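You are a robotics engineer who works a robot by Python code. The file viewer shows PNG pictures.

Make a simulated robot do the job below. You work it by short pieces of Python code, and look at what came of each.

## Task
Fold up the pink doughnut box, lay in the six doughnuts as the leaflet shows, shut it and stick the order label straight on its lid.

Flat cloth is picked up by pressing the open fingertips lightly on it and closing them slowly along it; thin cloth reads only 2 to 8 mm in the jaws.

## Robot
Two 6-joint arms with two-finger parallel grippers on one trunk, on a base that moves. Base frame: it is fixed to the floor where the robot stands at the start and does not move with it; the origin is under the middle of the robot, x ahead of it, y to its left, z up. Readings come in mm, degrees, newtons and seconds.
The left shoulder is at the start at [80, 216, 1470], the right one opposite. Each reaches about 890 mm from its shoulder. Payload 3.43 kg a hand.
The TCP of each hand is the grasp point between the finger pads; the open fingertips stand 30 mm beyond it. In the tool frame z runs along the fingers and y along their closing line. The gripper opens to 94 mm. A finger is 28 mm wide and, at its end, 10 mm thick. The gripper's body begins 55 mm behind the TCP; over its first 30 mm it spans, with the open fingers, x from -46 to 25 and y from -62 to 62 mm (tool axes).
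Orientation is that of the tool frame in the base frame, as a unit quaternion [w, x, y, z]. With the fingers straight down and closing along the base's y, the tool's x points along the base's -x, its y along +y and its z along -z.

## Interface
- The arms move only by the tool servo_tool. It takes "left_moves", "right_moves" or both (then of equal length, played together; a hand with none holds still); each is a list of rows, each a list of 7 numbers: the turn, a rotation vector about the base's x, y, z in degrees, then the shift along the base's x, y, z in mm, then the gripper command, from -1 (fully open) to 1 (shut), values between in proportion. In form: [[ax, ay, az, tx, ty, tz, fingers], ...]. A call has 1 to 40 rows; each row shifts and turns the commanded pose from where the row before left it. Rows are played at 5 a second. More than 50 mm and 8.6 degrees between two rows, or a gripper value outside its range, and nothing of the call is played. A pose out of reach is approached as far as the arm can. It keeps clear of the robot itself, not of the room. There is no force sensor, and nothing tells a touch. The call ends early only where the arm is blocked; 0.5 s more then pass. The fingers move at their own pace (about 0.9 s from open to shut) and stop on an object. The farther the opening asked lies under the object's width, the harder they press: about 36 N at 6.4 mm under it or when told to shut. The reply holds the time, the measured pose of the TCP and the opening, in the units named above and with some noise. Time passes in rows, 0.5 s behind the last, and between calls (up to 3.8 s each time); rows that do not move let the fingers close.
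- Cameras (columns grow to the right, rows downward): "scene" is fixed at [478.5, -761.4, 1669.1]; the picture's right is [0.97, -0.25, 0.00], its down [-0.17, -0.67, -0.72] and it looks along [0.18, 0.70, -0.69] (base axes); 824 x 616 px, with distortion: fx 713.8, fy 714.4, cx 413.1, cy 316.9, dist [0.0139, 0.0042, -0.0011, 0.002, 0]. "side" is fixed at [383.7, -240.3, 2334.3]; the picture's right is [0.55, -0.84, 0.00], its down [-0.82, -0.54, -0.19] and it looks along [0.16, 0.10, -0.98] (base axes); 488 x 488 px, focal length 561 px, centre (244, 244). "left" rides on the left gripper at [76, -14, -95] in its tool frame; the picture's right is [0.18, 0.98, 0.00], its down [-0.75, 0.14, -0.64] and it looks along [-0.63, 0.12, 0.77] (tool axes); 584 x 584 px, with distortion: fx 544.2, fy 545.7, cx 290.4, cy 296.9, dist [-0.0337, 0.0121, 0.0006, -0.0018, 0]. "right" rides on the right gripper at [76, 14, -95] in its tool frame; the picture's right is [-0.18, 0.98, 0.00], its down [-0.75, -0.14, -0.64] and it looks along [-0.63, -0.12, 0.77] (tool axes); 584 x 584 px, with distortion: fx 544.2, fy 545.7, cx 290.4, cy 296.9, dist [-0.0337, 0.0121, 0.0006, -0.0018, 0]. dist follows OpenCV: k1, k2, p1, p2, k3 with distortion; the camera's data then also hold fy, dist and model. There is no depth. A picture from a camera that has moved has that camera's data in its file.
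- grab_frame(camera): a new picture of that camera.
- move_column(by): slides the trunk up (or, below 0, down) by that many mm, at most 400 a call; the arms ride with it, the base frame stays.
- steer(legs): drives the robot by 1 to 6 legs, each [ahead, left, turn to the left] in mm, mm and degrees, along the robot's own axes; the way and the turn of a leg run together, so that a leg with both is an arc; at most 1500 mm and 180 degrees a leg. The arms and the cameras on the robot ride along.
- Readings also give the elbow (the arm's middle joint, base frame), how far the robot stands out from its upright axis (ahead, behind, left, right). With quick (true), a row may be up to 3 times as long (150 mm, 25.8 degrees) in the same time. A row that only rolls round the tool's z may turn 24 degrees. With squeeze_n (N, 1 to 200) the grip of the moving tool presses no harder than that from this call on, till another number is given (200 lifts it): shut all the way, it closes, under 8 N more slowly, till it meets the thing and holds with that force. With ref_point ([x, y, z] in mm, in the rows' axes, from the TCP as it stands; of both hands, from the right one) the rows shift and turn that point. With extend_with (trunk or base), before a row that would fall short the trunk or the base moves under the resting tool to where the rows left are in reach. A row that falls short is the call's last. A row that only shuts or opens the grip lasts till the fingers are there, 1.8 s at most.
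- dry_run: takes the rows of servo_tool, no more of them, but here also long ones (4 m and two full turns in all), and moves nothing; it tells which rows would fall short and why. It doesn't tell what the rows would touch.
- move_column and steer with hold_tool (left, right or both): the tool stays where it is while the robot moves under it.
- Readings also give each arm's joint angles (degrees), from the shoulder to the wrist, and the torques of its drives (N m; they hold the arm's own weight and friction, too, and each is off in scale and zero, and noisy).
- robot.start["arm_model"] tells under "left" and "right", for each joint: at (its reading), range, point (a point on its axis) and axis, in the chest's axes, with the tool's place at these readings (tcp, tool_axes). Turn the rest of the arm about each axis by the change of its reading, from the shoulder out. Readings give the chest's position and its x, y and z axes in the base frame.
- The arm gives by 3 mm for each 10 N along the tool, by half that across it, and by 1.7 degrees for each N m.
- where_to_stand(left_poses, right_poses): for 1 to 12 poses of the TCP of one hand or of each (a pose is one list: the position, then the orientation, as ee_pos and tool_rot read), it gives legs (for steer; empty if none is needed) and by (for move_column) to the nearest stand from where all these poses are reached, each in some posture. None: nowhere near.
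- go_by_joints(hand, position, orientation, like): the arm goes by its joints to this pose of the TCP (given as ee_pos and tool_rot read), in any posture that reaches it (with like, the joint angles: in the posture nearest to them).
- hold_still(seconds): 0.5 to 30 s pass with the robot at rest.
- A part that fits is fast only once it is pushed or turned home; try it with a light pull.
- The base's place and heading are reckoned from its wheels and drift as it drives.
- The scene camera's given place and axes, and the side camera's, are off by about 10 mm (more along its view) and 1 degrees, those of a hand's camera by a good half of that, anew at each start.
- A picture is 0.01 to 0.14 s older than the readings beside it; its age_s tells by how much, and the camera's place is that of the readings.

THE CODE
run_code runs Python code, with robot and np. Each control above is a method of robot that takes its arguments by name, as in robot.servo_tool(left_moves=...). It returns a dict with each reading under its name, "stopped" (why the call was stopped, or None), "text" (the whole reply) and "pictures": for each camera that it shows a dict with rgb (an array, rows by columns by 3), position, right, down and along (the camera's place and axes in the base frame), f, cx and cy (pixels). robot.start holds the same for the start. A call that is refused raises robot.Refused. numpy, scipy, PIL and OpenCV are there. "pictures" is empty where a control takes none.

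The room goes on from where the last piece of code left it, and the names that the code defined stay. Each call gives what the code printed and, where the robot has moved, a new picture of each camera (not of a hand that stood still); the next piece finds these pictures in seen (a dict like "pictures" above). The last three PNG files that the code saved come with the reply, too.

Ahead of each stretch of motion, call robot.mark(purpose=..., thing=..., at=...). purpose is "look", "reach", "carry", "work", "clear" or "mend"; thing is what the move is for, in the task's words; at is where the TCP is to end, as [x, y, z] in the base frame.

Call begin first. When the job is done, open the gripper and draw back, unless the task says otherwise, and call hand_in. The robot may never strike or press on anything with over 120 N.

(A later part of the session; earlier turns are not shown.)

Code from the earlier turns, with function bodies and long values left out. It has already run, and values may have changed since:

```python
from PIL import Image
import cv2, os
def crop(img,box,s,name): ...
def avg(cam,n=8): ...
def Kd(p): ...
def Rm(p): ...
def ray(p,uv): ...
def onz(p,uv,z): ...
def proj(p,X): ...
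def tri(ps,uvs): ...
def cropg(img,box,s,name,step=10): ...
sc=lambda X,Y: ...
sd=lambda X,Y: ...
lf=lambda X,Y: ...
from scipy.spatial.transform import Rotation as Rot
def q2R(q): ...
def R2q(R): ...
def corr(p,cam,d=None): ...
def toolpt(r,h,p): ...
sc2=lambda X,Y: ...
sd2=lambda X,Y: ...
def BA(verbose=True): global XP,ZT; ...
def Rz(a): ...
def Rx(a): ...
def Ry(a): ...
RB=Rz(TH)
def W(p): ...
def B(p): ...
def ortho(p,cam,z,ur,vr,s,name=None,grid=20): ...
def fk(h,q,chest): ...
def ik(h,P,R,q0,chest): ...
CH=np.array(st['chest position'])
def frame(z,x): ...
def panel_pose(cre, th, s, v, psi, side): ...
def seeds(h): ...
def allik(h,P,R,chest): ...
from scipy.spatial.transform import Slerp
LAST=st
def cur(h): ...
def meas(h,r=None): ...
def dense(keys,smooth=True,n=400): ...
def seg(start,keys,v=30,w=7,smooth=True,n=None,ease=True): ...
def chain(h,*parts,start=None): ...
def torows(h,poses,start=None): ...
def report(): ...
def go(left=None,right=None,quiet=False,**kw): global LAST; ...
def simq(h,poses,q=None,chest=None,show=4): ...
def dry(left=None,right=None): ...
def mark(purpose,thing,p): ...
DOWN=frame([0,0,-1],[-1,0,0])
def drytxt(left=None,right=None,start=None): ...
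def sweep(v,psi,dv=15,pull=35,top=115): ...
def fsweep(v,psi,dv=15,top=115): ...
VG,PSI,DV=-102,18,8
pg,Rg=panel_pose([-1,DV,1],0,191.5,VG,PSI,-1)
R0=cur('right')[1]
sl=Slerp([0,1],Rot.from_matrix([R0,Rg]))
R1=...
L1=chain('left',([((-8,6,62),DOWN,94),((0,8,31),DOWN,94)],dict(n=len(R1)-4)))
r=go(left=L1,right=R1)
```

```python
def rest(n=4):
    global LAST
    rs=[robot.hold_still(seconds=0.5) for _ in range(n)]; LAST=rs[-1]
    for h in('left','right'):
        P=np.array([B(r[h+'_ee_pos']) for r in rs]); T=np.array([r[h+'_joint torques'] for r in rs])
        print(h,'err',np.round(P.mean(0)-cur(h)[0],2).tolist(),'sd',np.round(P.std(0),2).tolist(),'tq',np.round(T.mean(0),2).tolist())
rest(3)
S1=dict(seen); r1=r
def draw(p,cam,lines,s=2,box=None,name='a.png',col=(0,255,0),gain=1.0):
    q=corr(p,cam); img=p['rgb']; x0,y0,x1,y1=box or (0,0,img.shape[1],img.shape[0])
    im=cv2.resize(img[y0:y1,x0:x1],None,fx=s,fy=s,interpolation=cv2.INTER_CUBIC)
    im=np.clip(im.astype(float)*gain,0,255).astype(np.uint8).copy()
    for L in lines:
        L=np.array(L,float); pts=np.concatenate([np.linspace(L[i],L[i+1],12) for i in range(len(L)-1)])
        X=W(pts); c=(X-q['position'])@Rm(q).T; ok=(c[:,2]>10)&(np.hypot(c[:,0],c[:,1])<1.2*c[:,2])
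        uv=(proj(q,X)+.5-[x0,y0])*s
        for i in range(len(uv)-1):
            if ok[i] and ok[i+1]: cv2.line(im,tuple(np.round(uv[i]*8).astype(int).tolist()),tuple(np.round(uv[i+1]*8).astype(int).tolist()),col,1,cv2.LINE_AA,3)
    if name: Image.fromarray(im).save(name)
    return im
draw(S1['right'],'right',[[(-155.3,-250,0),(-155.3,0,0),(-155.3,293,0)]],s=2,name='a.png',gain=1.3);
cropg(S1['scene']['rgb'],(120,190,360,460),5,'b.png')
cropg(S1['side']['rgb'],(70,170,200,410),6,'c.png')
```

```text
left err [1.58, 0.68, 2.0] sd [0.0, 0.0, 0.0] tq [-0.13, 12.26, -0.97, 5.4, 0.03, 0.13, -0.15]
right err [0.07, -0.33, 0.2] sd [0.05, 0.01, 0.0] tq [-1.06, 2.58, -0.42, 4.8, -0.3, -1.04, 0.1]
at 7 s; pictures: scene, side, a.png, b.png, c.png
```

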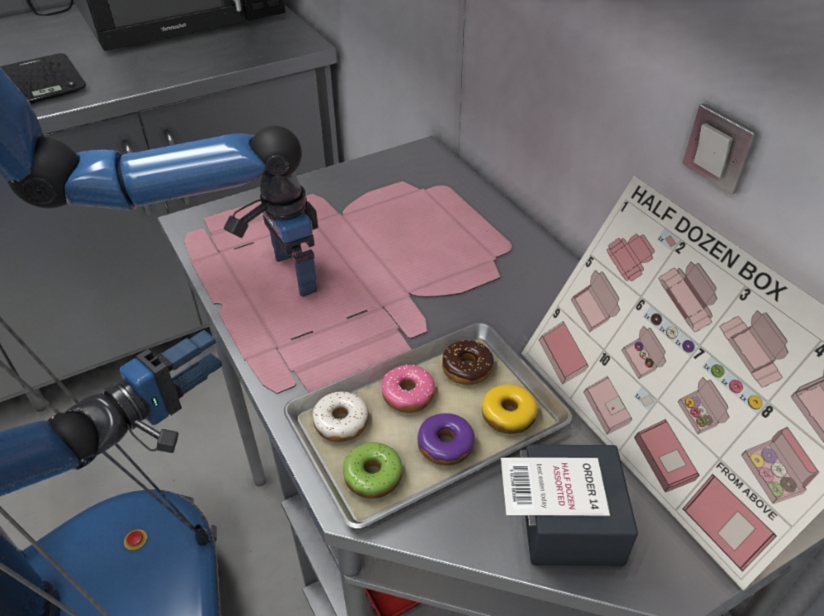

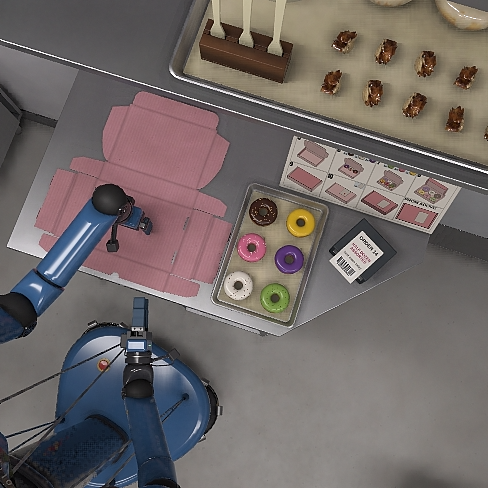

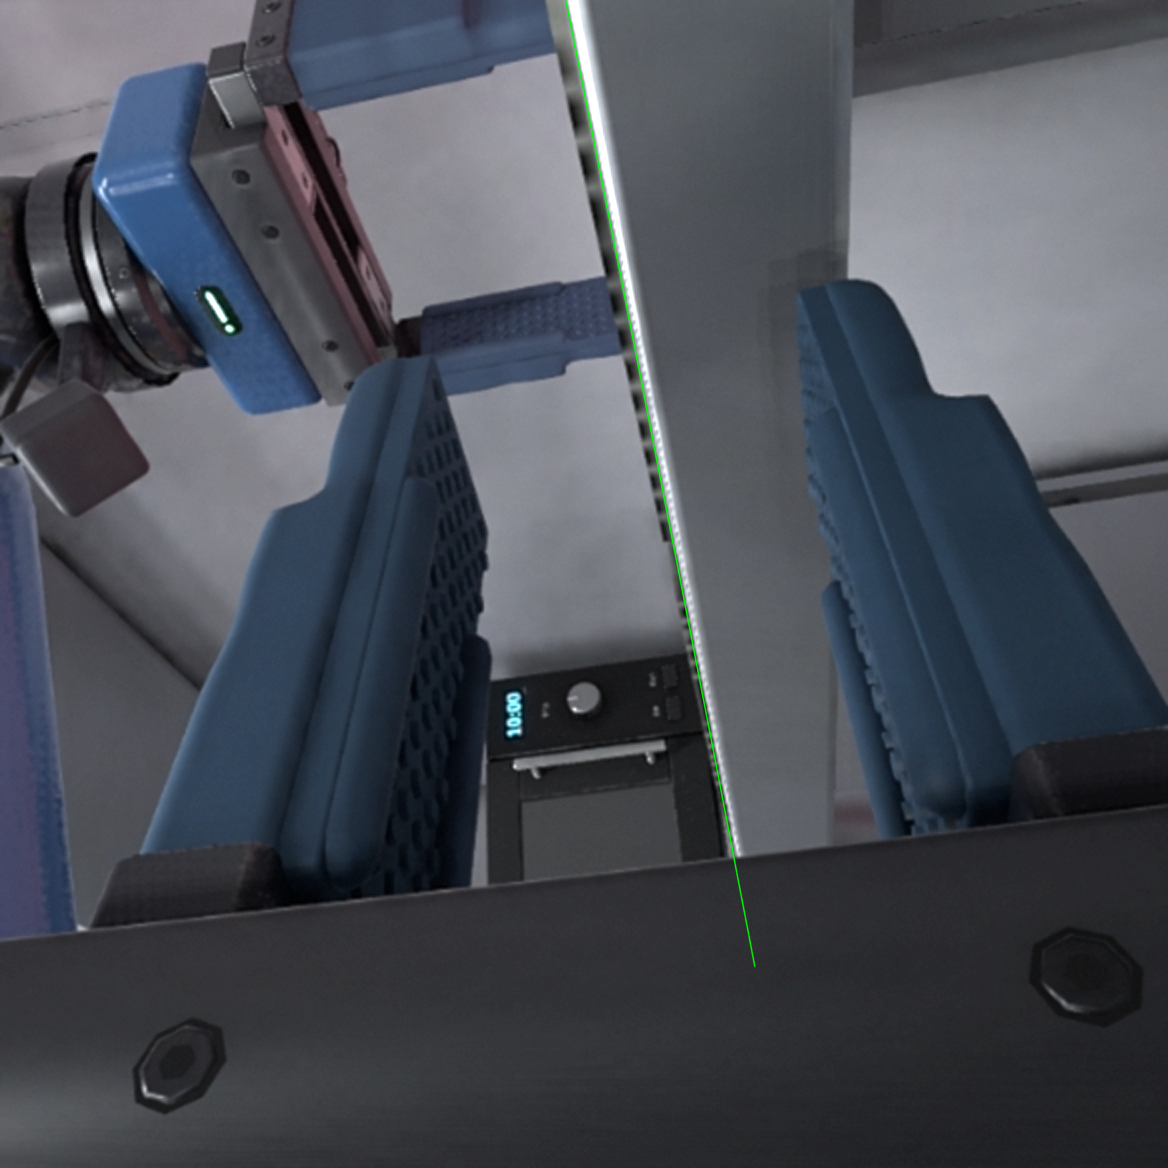

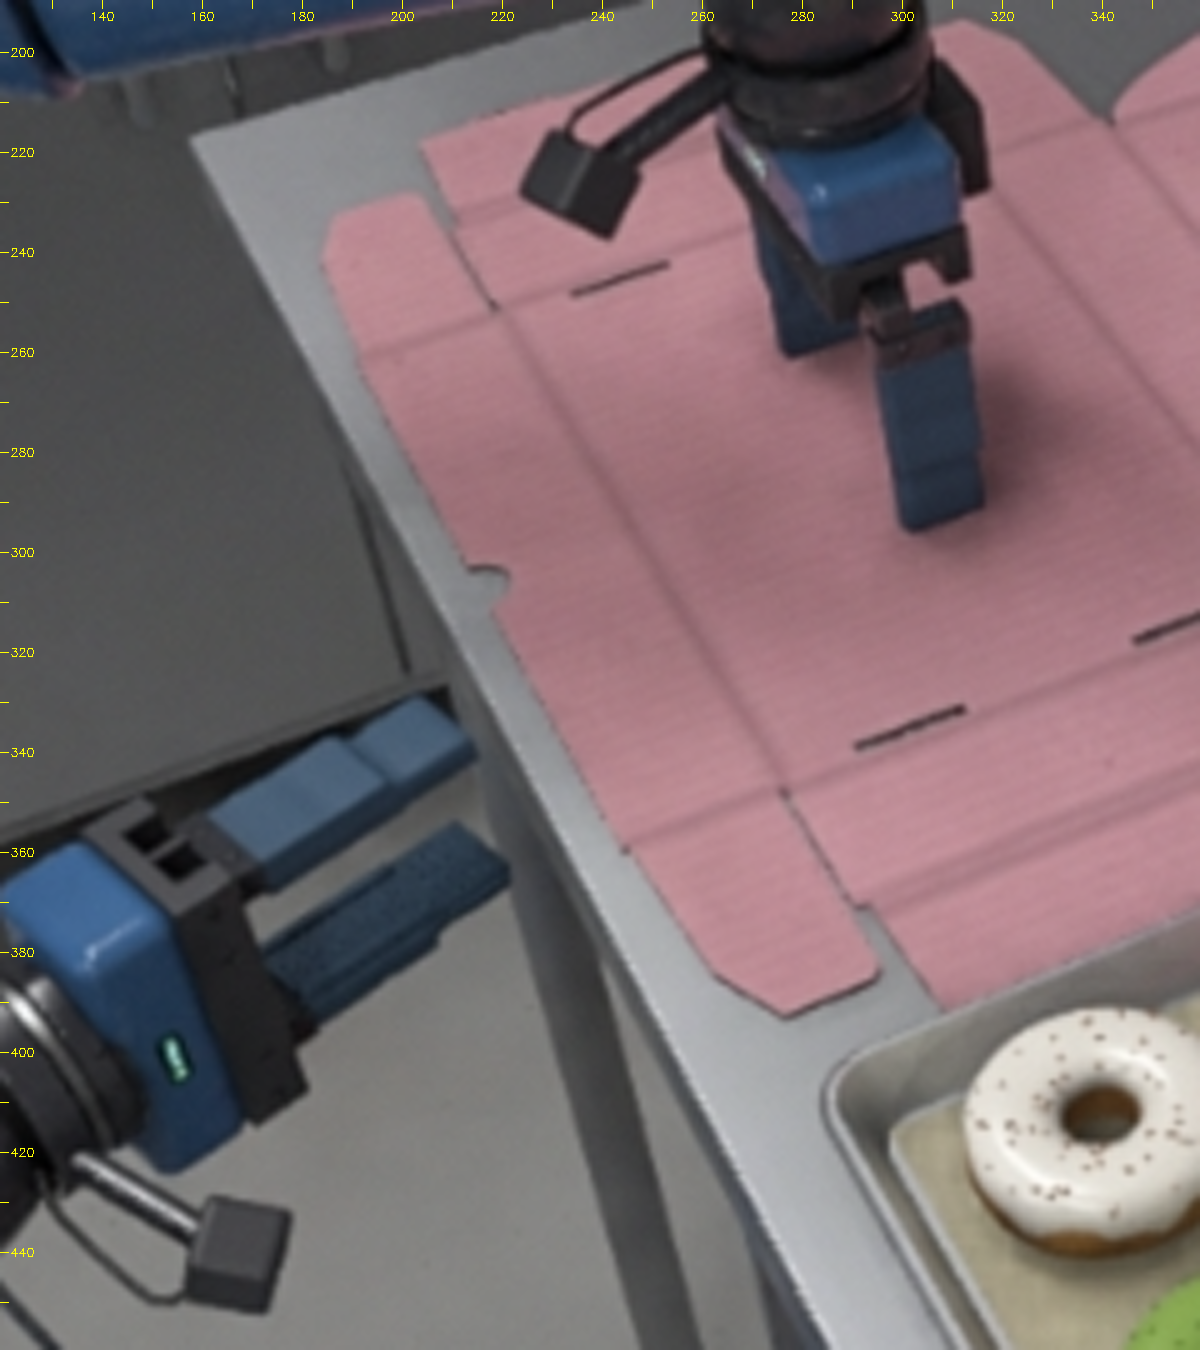

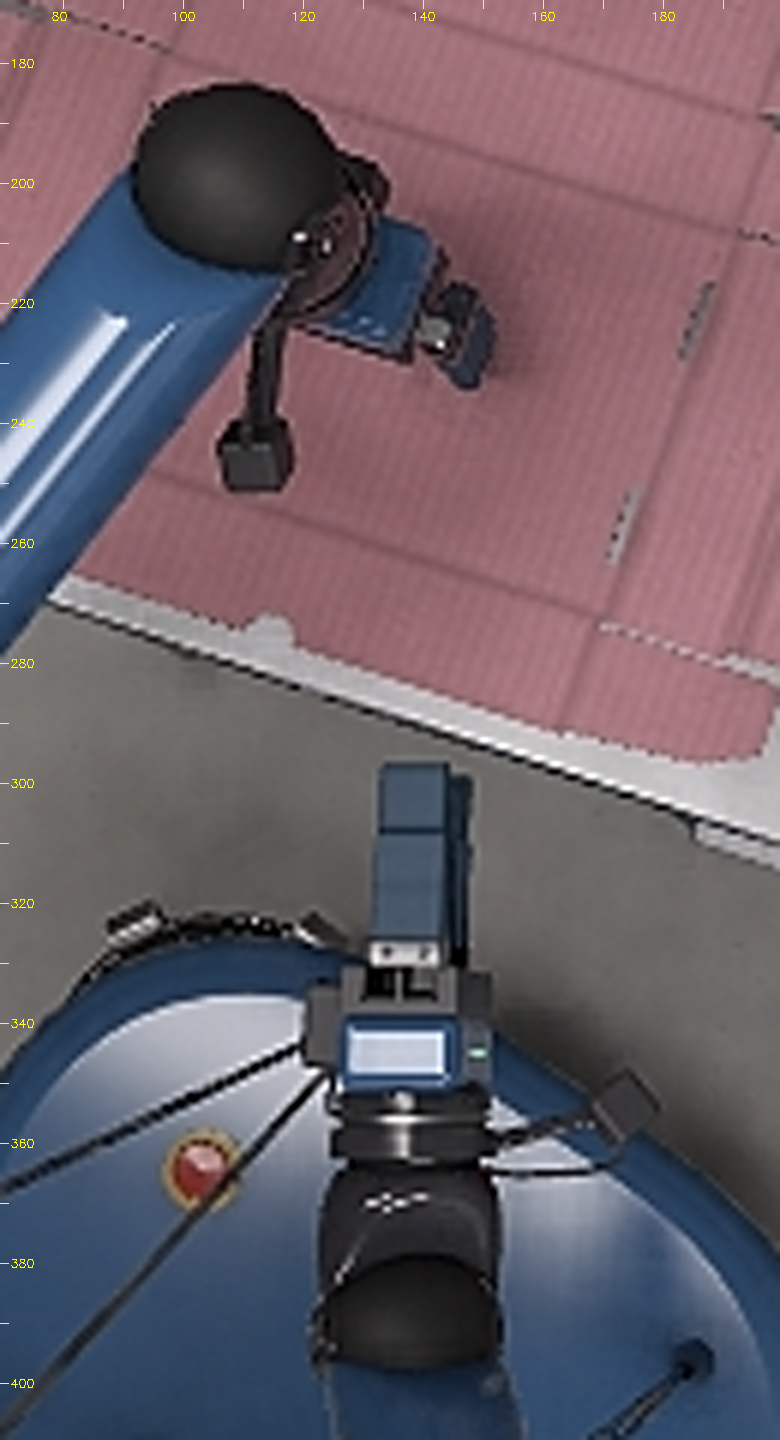

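```python
S1['right']=avg('right',3)
draw(S1['right'],'right',[[(-142.5,-132,z),(-142.5,-10,z)] for z in (0,2,4)]+[[(-142.5,10,z),(-142.5,132,z)] for z in (2,4)],s=4,box=(230,0,400,330),name='a.png',gain=1.6);
def fingers(h,r=None,g=None):
    p,R,w=meas(h,r); w=w if g is None else g; L=[]
    for s in(-1,1):
        a,b=s*w/2,s*(w/2+10)
        L.append([p+R@np.array(x) for x in[(14,a,30),(-14,a,30),(-14,b,30),(14,b,30),(14,a,30),(14,a,-50)]])
        L.append([p+R@np.array(x) for x in[(-14,a,30),(-14,a,-50)]])
    return L
draw(S1['scene'],'scene',fingers('left')+fingers('right'),s=6,box=(150,220,340,410),name='b.png');
draw(S1['side'],'side',fingers('left')+fingers('right'),s=8,box=(90,190,190,350),name='c.png');
```

```text
at 7 s; pictures: a.png, b.png, c.png
```

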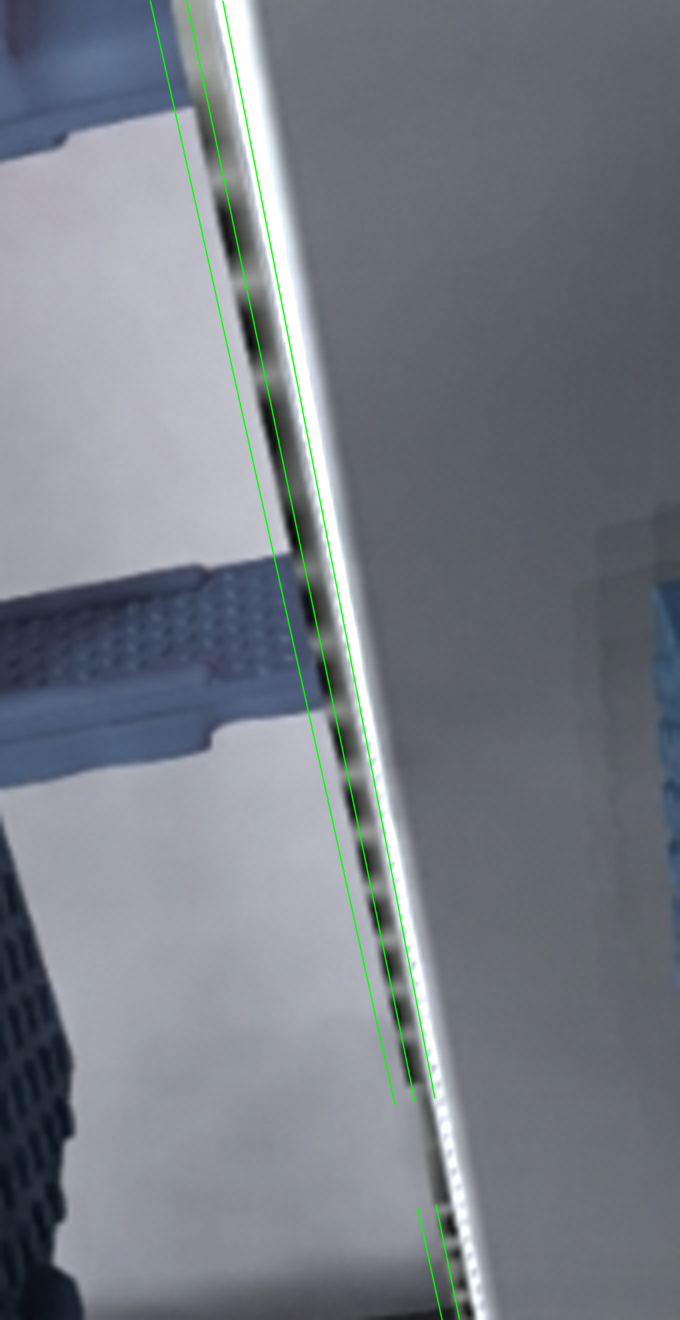

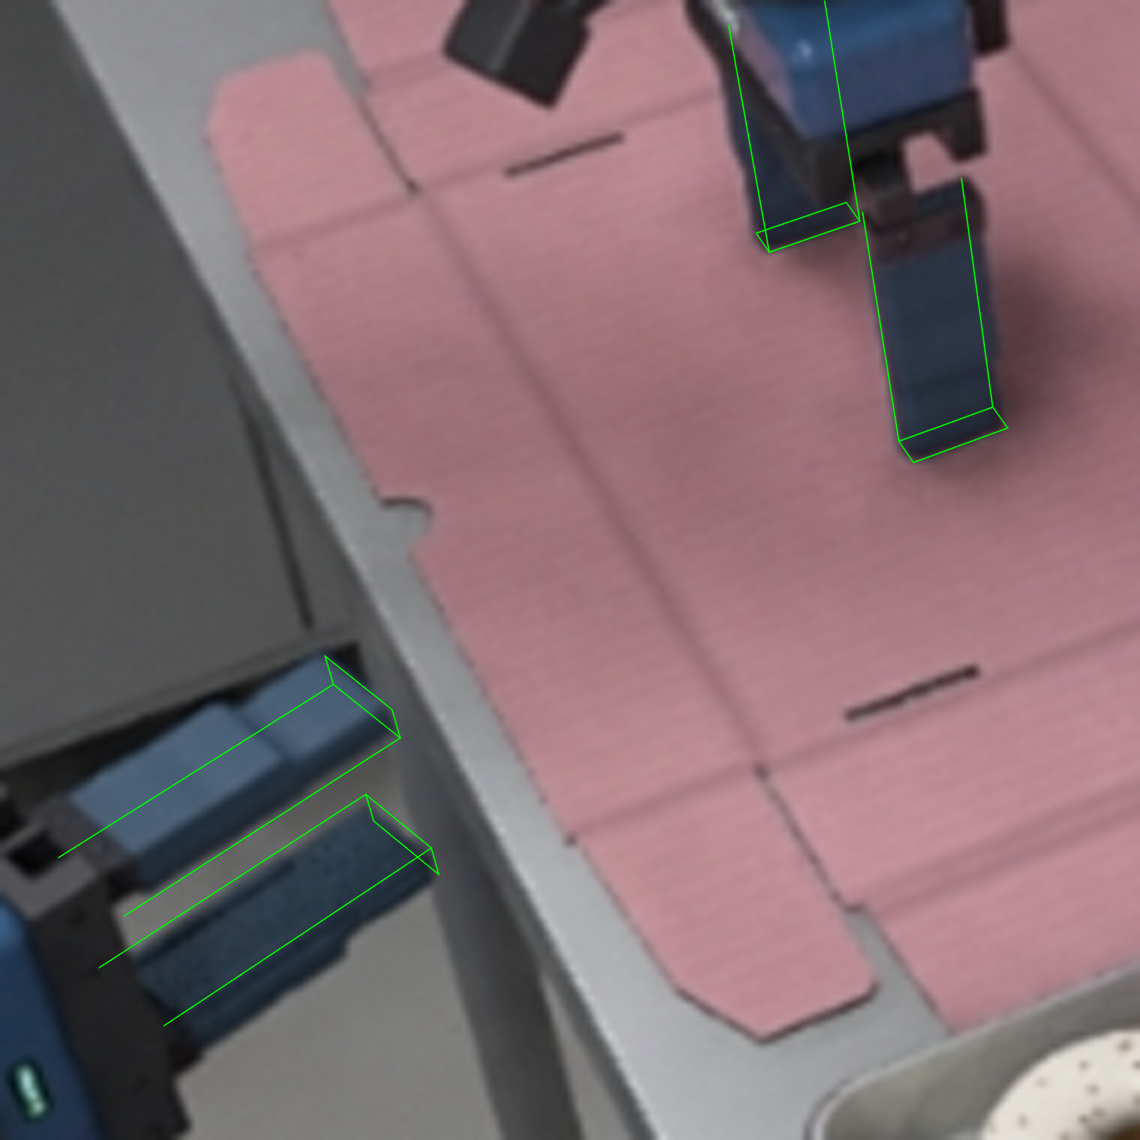

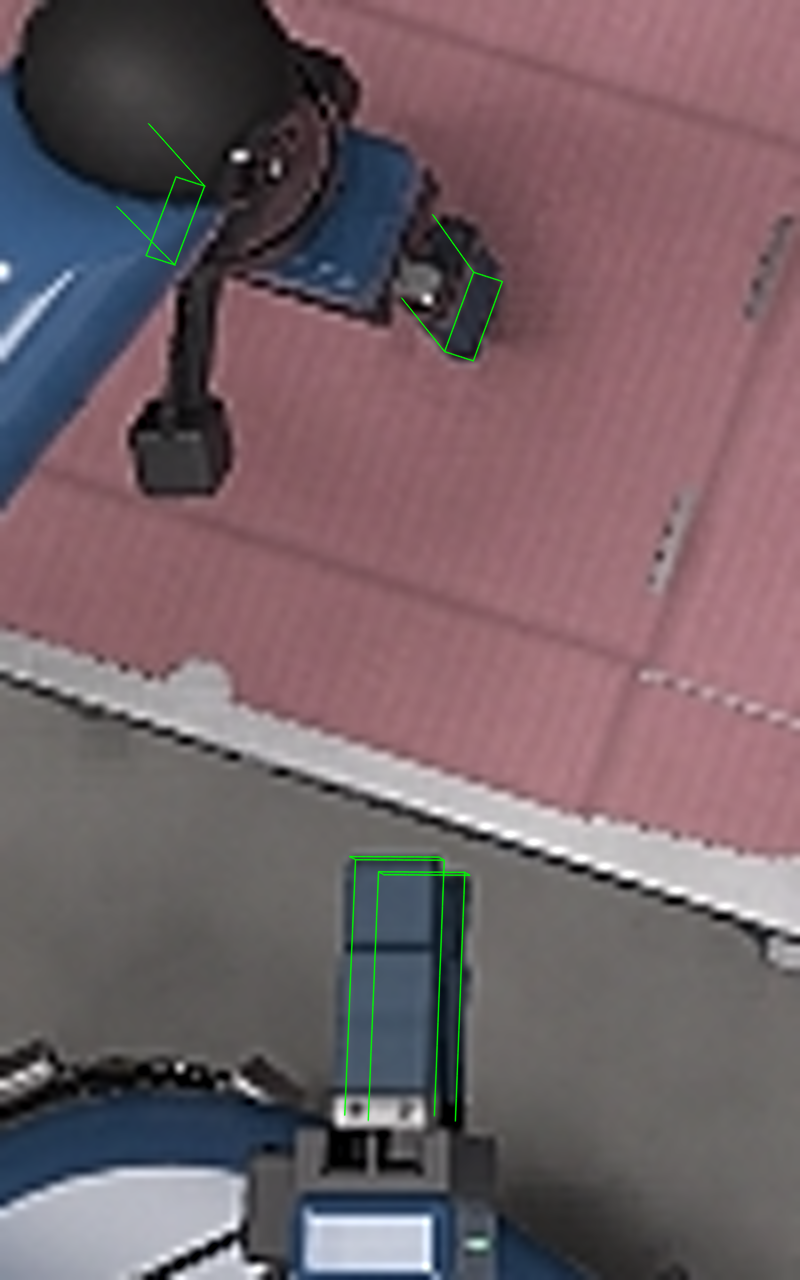

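```python
mark('work','doughnut box blank',(-90,16,31))
r=go(left=chain('left',([((-90,16,30.8),DOWN,94)],dict(v=16))))
ortho(r['pictures']['scene'],'scene',2.7,(-260,320),(-300,320),2.3,'a.png');
ortho(r['pictures']['side'],'side',2.7,(-260,320),(-300,320),2.3,'b.png');
```

```text
left at [-89.6  16.6  32. ] err [0.4 0.6 1.2] rot err [-0.  -0.2 -0. ] g 94.0 q [-7.8, -2.6, 0.0, 101.4, 0.0, -98.7, 23.1] tq [-0.03, 6.53, -0.94, 4.58, 0.23, -0.32, -0.14]
right at [-202.4  -94.4    1.2] err [ 0.1 -0.4  0.2] rot err [ 0.1  0.1 -0.2] g 40.1 q [-57.9, -15.5, 0.0, 66.6, -143.5, -45.0, 62.7] tq [-1.36, 2.26, -0.57, 4.77, -0.26, -1.05, 0.12]
t 8.6 chest [-0.7, -1.0, 1469.5] stopped None
Traceback (most recent call last):
  File "code17", line 4, in <module>
    ortho(r['pictures']['scene'],'scene',2.7,(-260,320),(-300,320),2.3,'a.png');
          ~~~~~~~~~~~~~^^^^^^^^^
KeyError: 'scene'
at 9 s; pictures: scene, left, side
```

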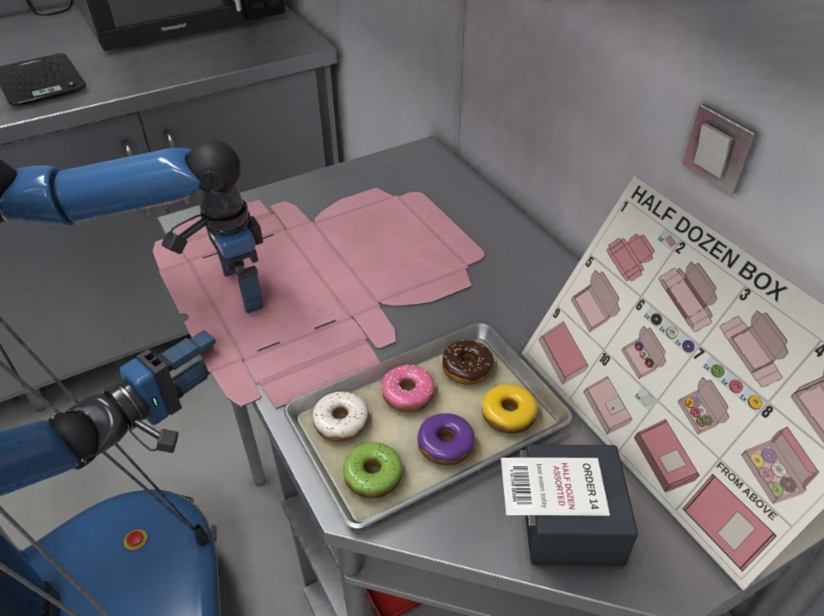

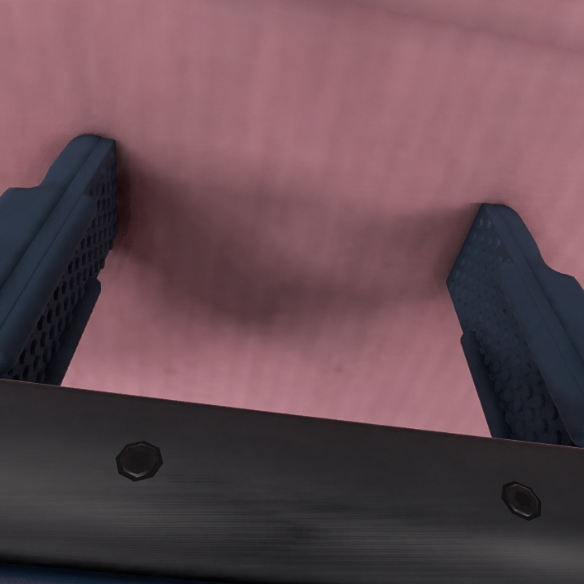

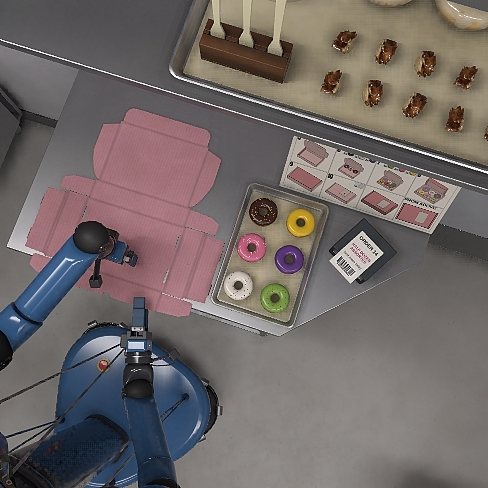

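```python
def T(R=np.eye(3),p=(0,0,0)):
    M=np.eye(4); M[:3,:3]=R; M[:3,3]=p; return M
def ap(M,P): P=np.array(P,float); return P@M[:3,:3].T+M[:3,3]
ZM=1.5
def boxT(u,v,yaw,z=ZM): return T(Rz(yaw),(u,v,z))
def model(M,a,creases=False):
    g=lambda k:a.get(k,0); out={}
    def poly(Mx,pts): return ap(Mx,[(x,y,0) for x,y in pts+pts[:1]])
    out['base']=poly(M,[(-89,-135),(89,-135),(89,135),(-89,135)])
    for nm,s in(('F',-1),('B',1)):
        Mw=M@T(p=(s*89,0,0))@T(Ry(-s*g(nm)))
        out[nm]=poly(Mw,[(0,-132.5),(s*53,-132.5),(s*53,132.5),(0,132.5)])
        for sn,t in(('L',1),('R',-1)):
            Me=Mw@T(p=(0,t*132.5,0))@T(Rx(t*g('e'+nm+sn)))
            out['e'+nm+sn]=poly(Me,[(s*3,0),(s*3,t*81),(s*7,t*85),(s*35,t*85),(s*47,t*60),(s*51,0)])
        if s==1:
            Ml=Mw@T(p=(53,0,0))@T(Ry(-g('lid')))
            out['lid']=poly(Ml,[(0,-125.5),(175,-125.5),(175,125.5),(0,125.5)])
            out['tuck']=poly(Ml@T(p=(175,0,0))@T(Ry(-g('tuck'))),[(0,-121),(30,-121),(43,-115),(48,-103),(48,103),(43,115),(30,121),(0,121)])
            for sn,t in(('L',1),('R',-1)):
                out['w'+sn]=poly(Ml@T(p=(0,t*125.5,0))@T(Rx(t*g('w'+sn))),[(2,0),(6,t*10),(20,t*20),(47,t*34),(78,t*44),(153,t*44),(169,0)])
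    for sn,t in(('L',1),('R',-1)):
        Ms=M@T(p=(0,t*135,0))@T(Rx(t*g('s'+sn)))
        out['s'+sn]=poly(Ms,[(-90,0),(90,0),(90,t*54),(-90,t*54)])
        Mi=Ms@T(p=(0,t*54,0))@T(Rx(t*g('p'+sn)))@T(p=(0,t*5.5,0))@T(Rx(t*g('i'+sn)))
        out['i'+sn]=poly(Mi,[(-86,0),(86,0),(84,t*51.5),(62,t*51.5),(61,t*54.5),(33,t*54.5),(32,t*51.5),(-32,t*51.5),(-33,t*54.5),(-61,t*54.5),(-62,t*51.5),(-84,t*51.5)])
        for k,(x0,x1) in enumerate([(29,65.5),(-65.5,-29)]):
            out['slot'+sn+str(k)]=poly(M,[(x0,t*127.5),(x1,t*127.5),(x1,t*132),(x0,t*132)])
    return out
def snap(cams=('scene','side','left','right')):
    return {c:robot.grab_frame(camera=c)['pictures'][c] for c in cams}
def pinkmask(img):
    f=cv2.GaussianBlur(img.astype(np.float32),(0,0),0.6); return (f[...,0]-f[...,1])/(f.sum(2)+10)
def show(S,M,a,cams=('scene','side'),keys=None,extra=[],boxes={}):
    m=model(M,a); L=[v for k,v in m.items() if keys is None or k in keys]+extra
    d={'scene':((110,90,520,450),3.2),'side':((0,90,260,340),5),'left':(None,2),'right':(None,2)}; d.update(boxes)
    for c,n in zip(cams,'abc'): draw(S[c],c,L,s=d[c][1],box=d[c][0],name=n+'.png',gain=1.2)
S2=dict(seen)
ortho(S2['scene'],'scene',2.7,(-260,320),(-300,320),2.3,'a.png');
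ortho(S2['side'],'side',2.7,(-260,320),(-300,320),2.3,'b.png');
```

```text
at 9 s; pictures: a.png, b.png
```

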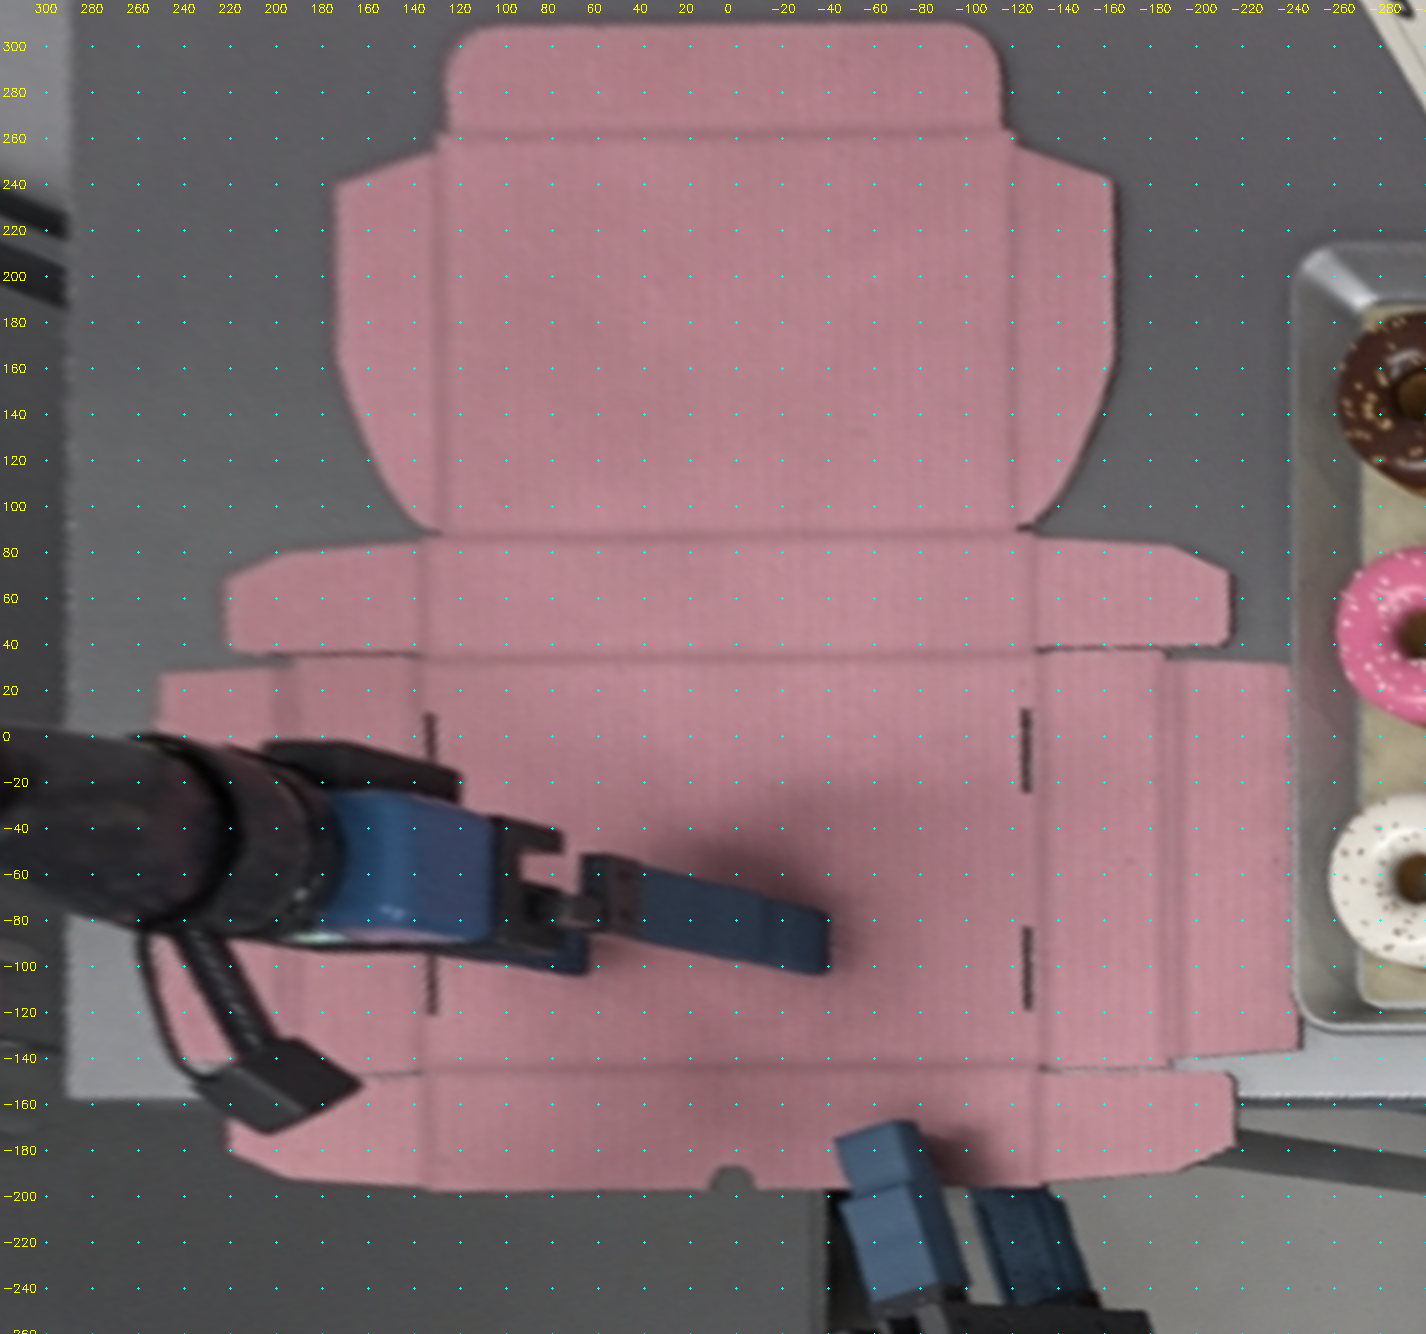

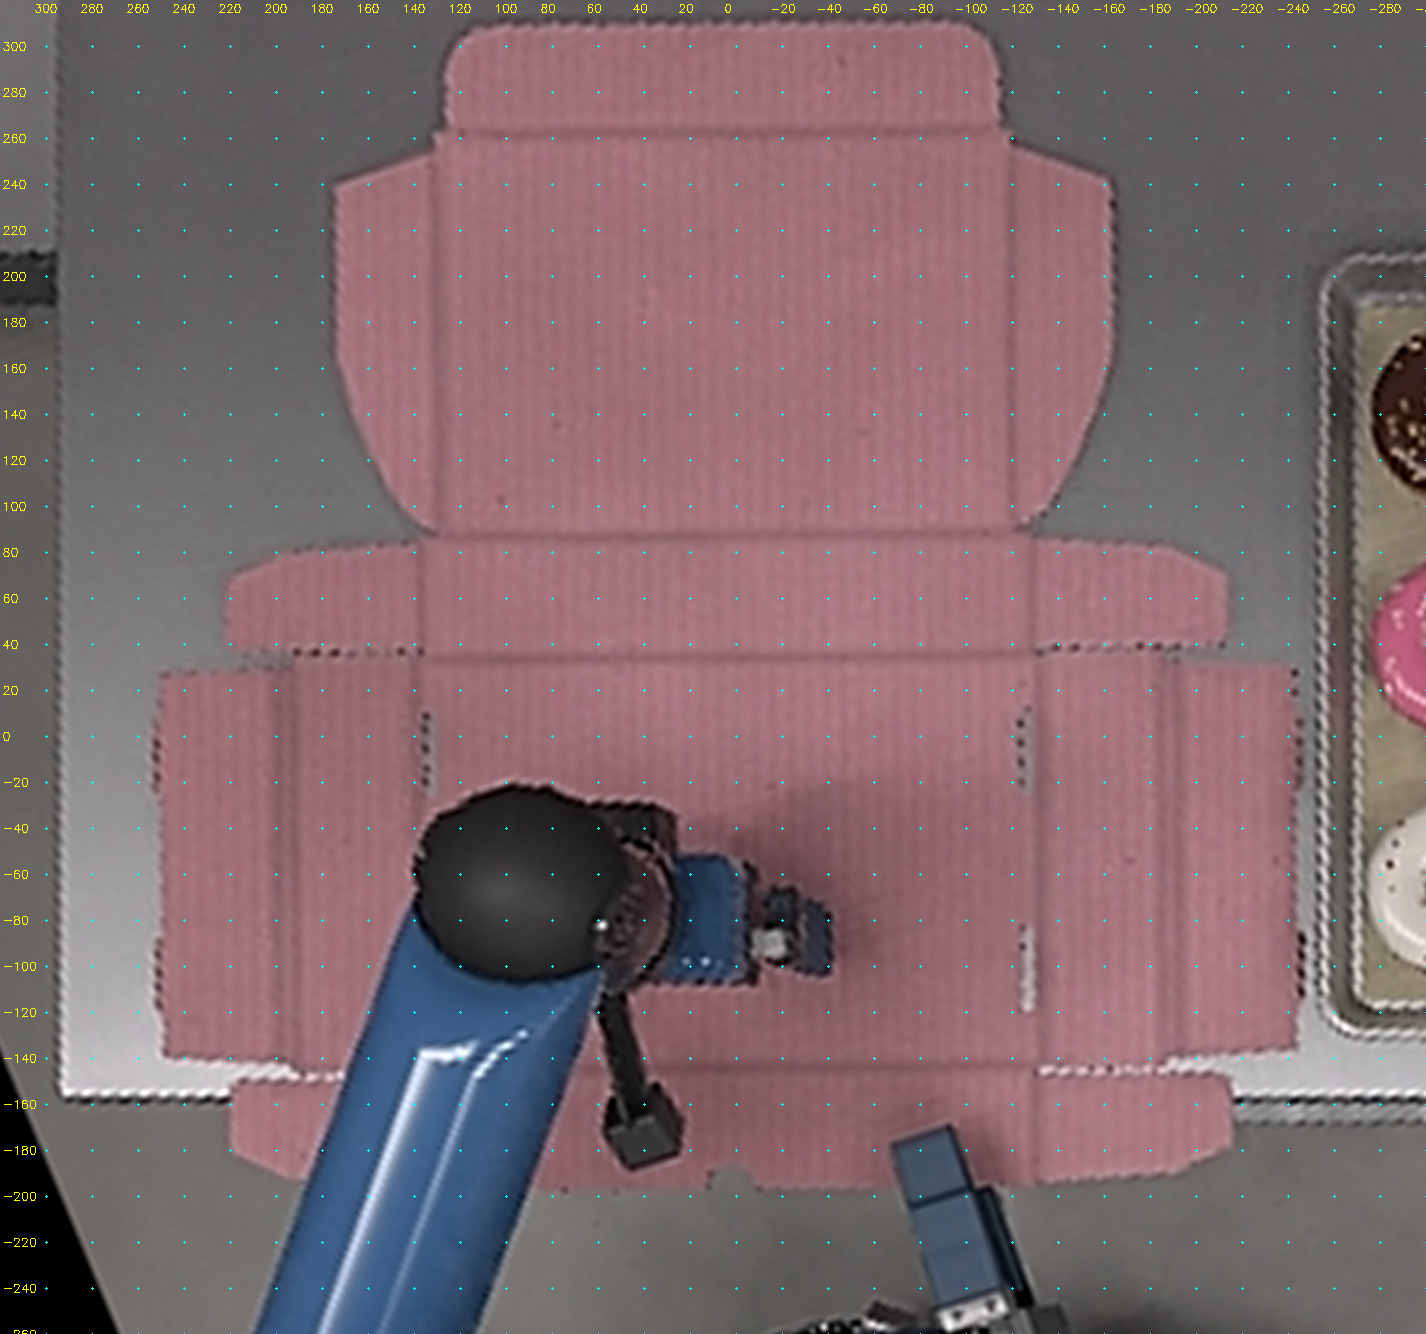

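```python
mark('work','doughnut box blank',(-125,21,30))
r=go(left=chain('left',([((-90,16,29.8),DOWN,94)],dict(n=1)),([((-125.3,21,29.8),Rz(-.4)@DOWN,94)],dict(v=12))))
S=snap(('scene','side','right'))
ortho(S['side'],'side',2.7,(-260,320),(-300,320),2.3,'a.png');
show(S,boxT(-90,8,0),{},cams=('scene','right'))
ortho(S['side'],'side',2.7,(-260,320),(-300,320),2.3,'c.png');
```

```text
left at [-124.3   20.9   32.8] err [ 1.  -0.1  3. ] rot err [ 0.1 -0.4  0. ] g 93.9 q [-9.6, -7.8, 0.0, 106.7, -0.1, -98.6, 24.4] tq [-0.43, 3.16, -1.0, 3.73, 0.34, -0.48, -0.13]
right at [-202.4  -94.4    1.2] err [ 0.1 -0.4  0.2] rot err [ 0.1  0.1 -0.2] g 40.1 q [-57.9, -15.5, 0.0, 66.5, -143.5, -45.0, 62.7] tq [-1.16, 2.56, -0.21, 5.02, -0.26, -1.01, 0.06]
t 10.1 chest [-0.7, -1.0, 1469.5] stopped None
at 10 s; pictures: scene, left, side, a.png, b.png, c.png
```

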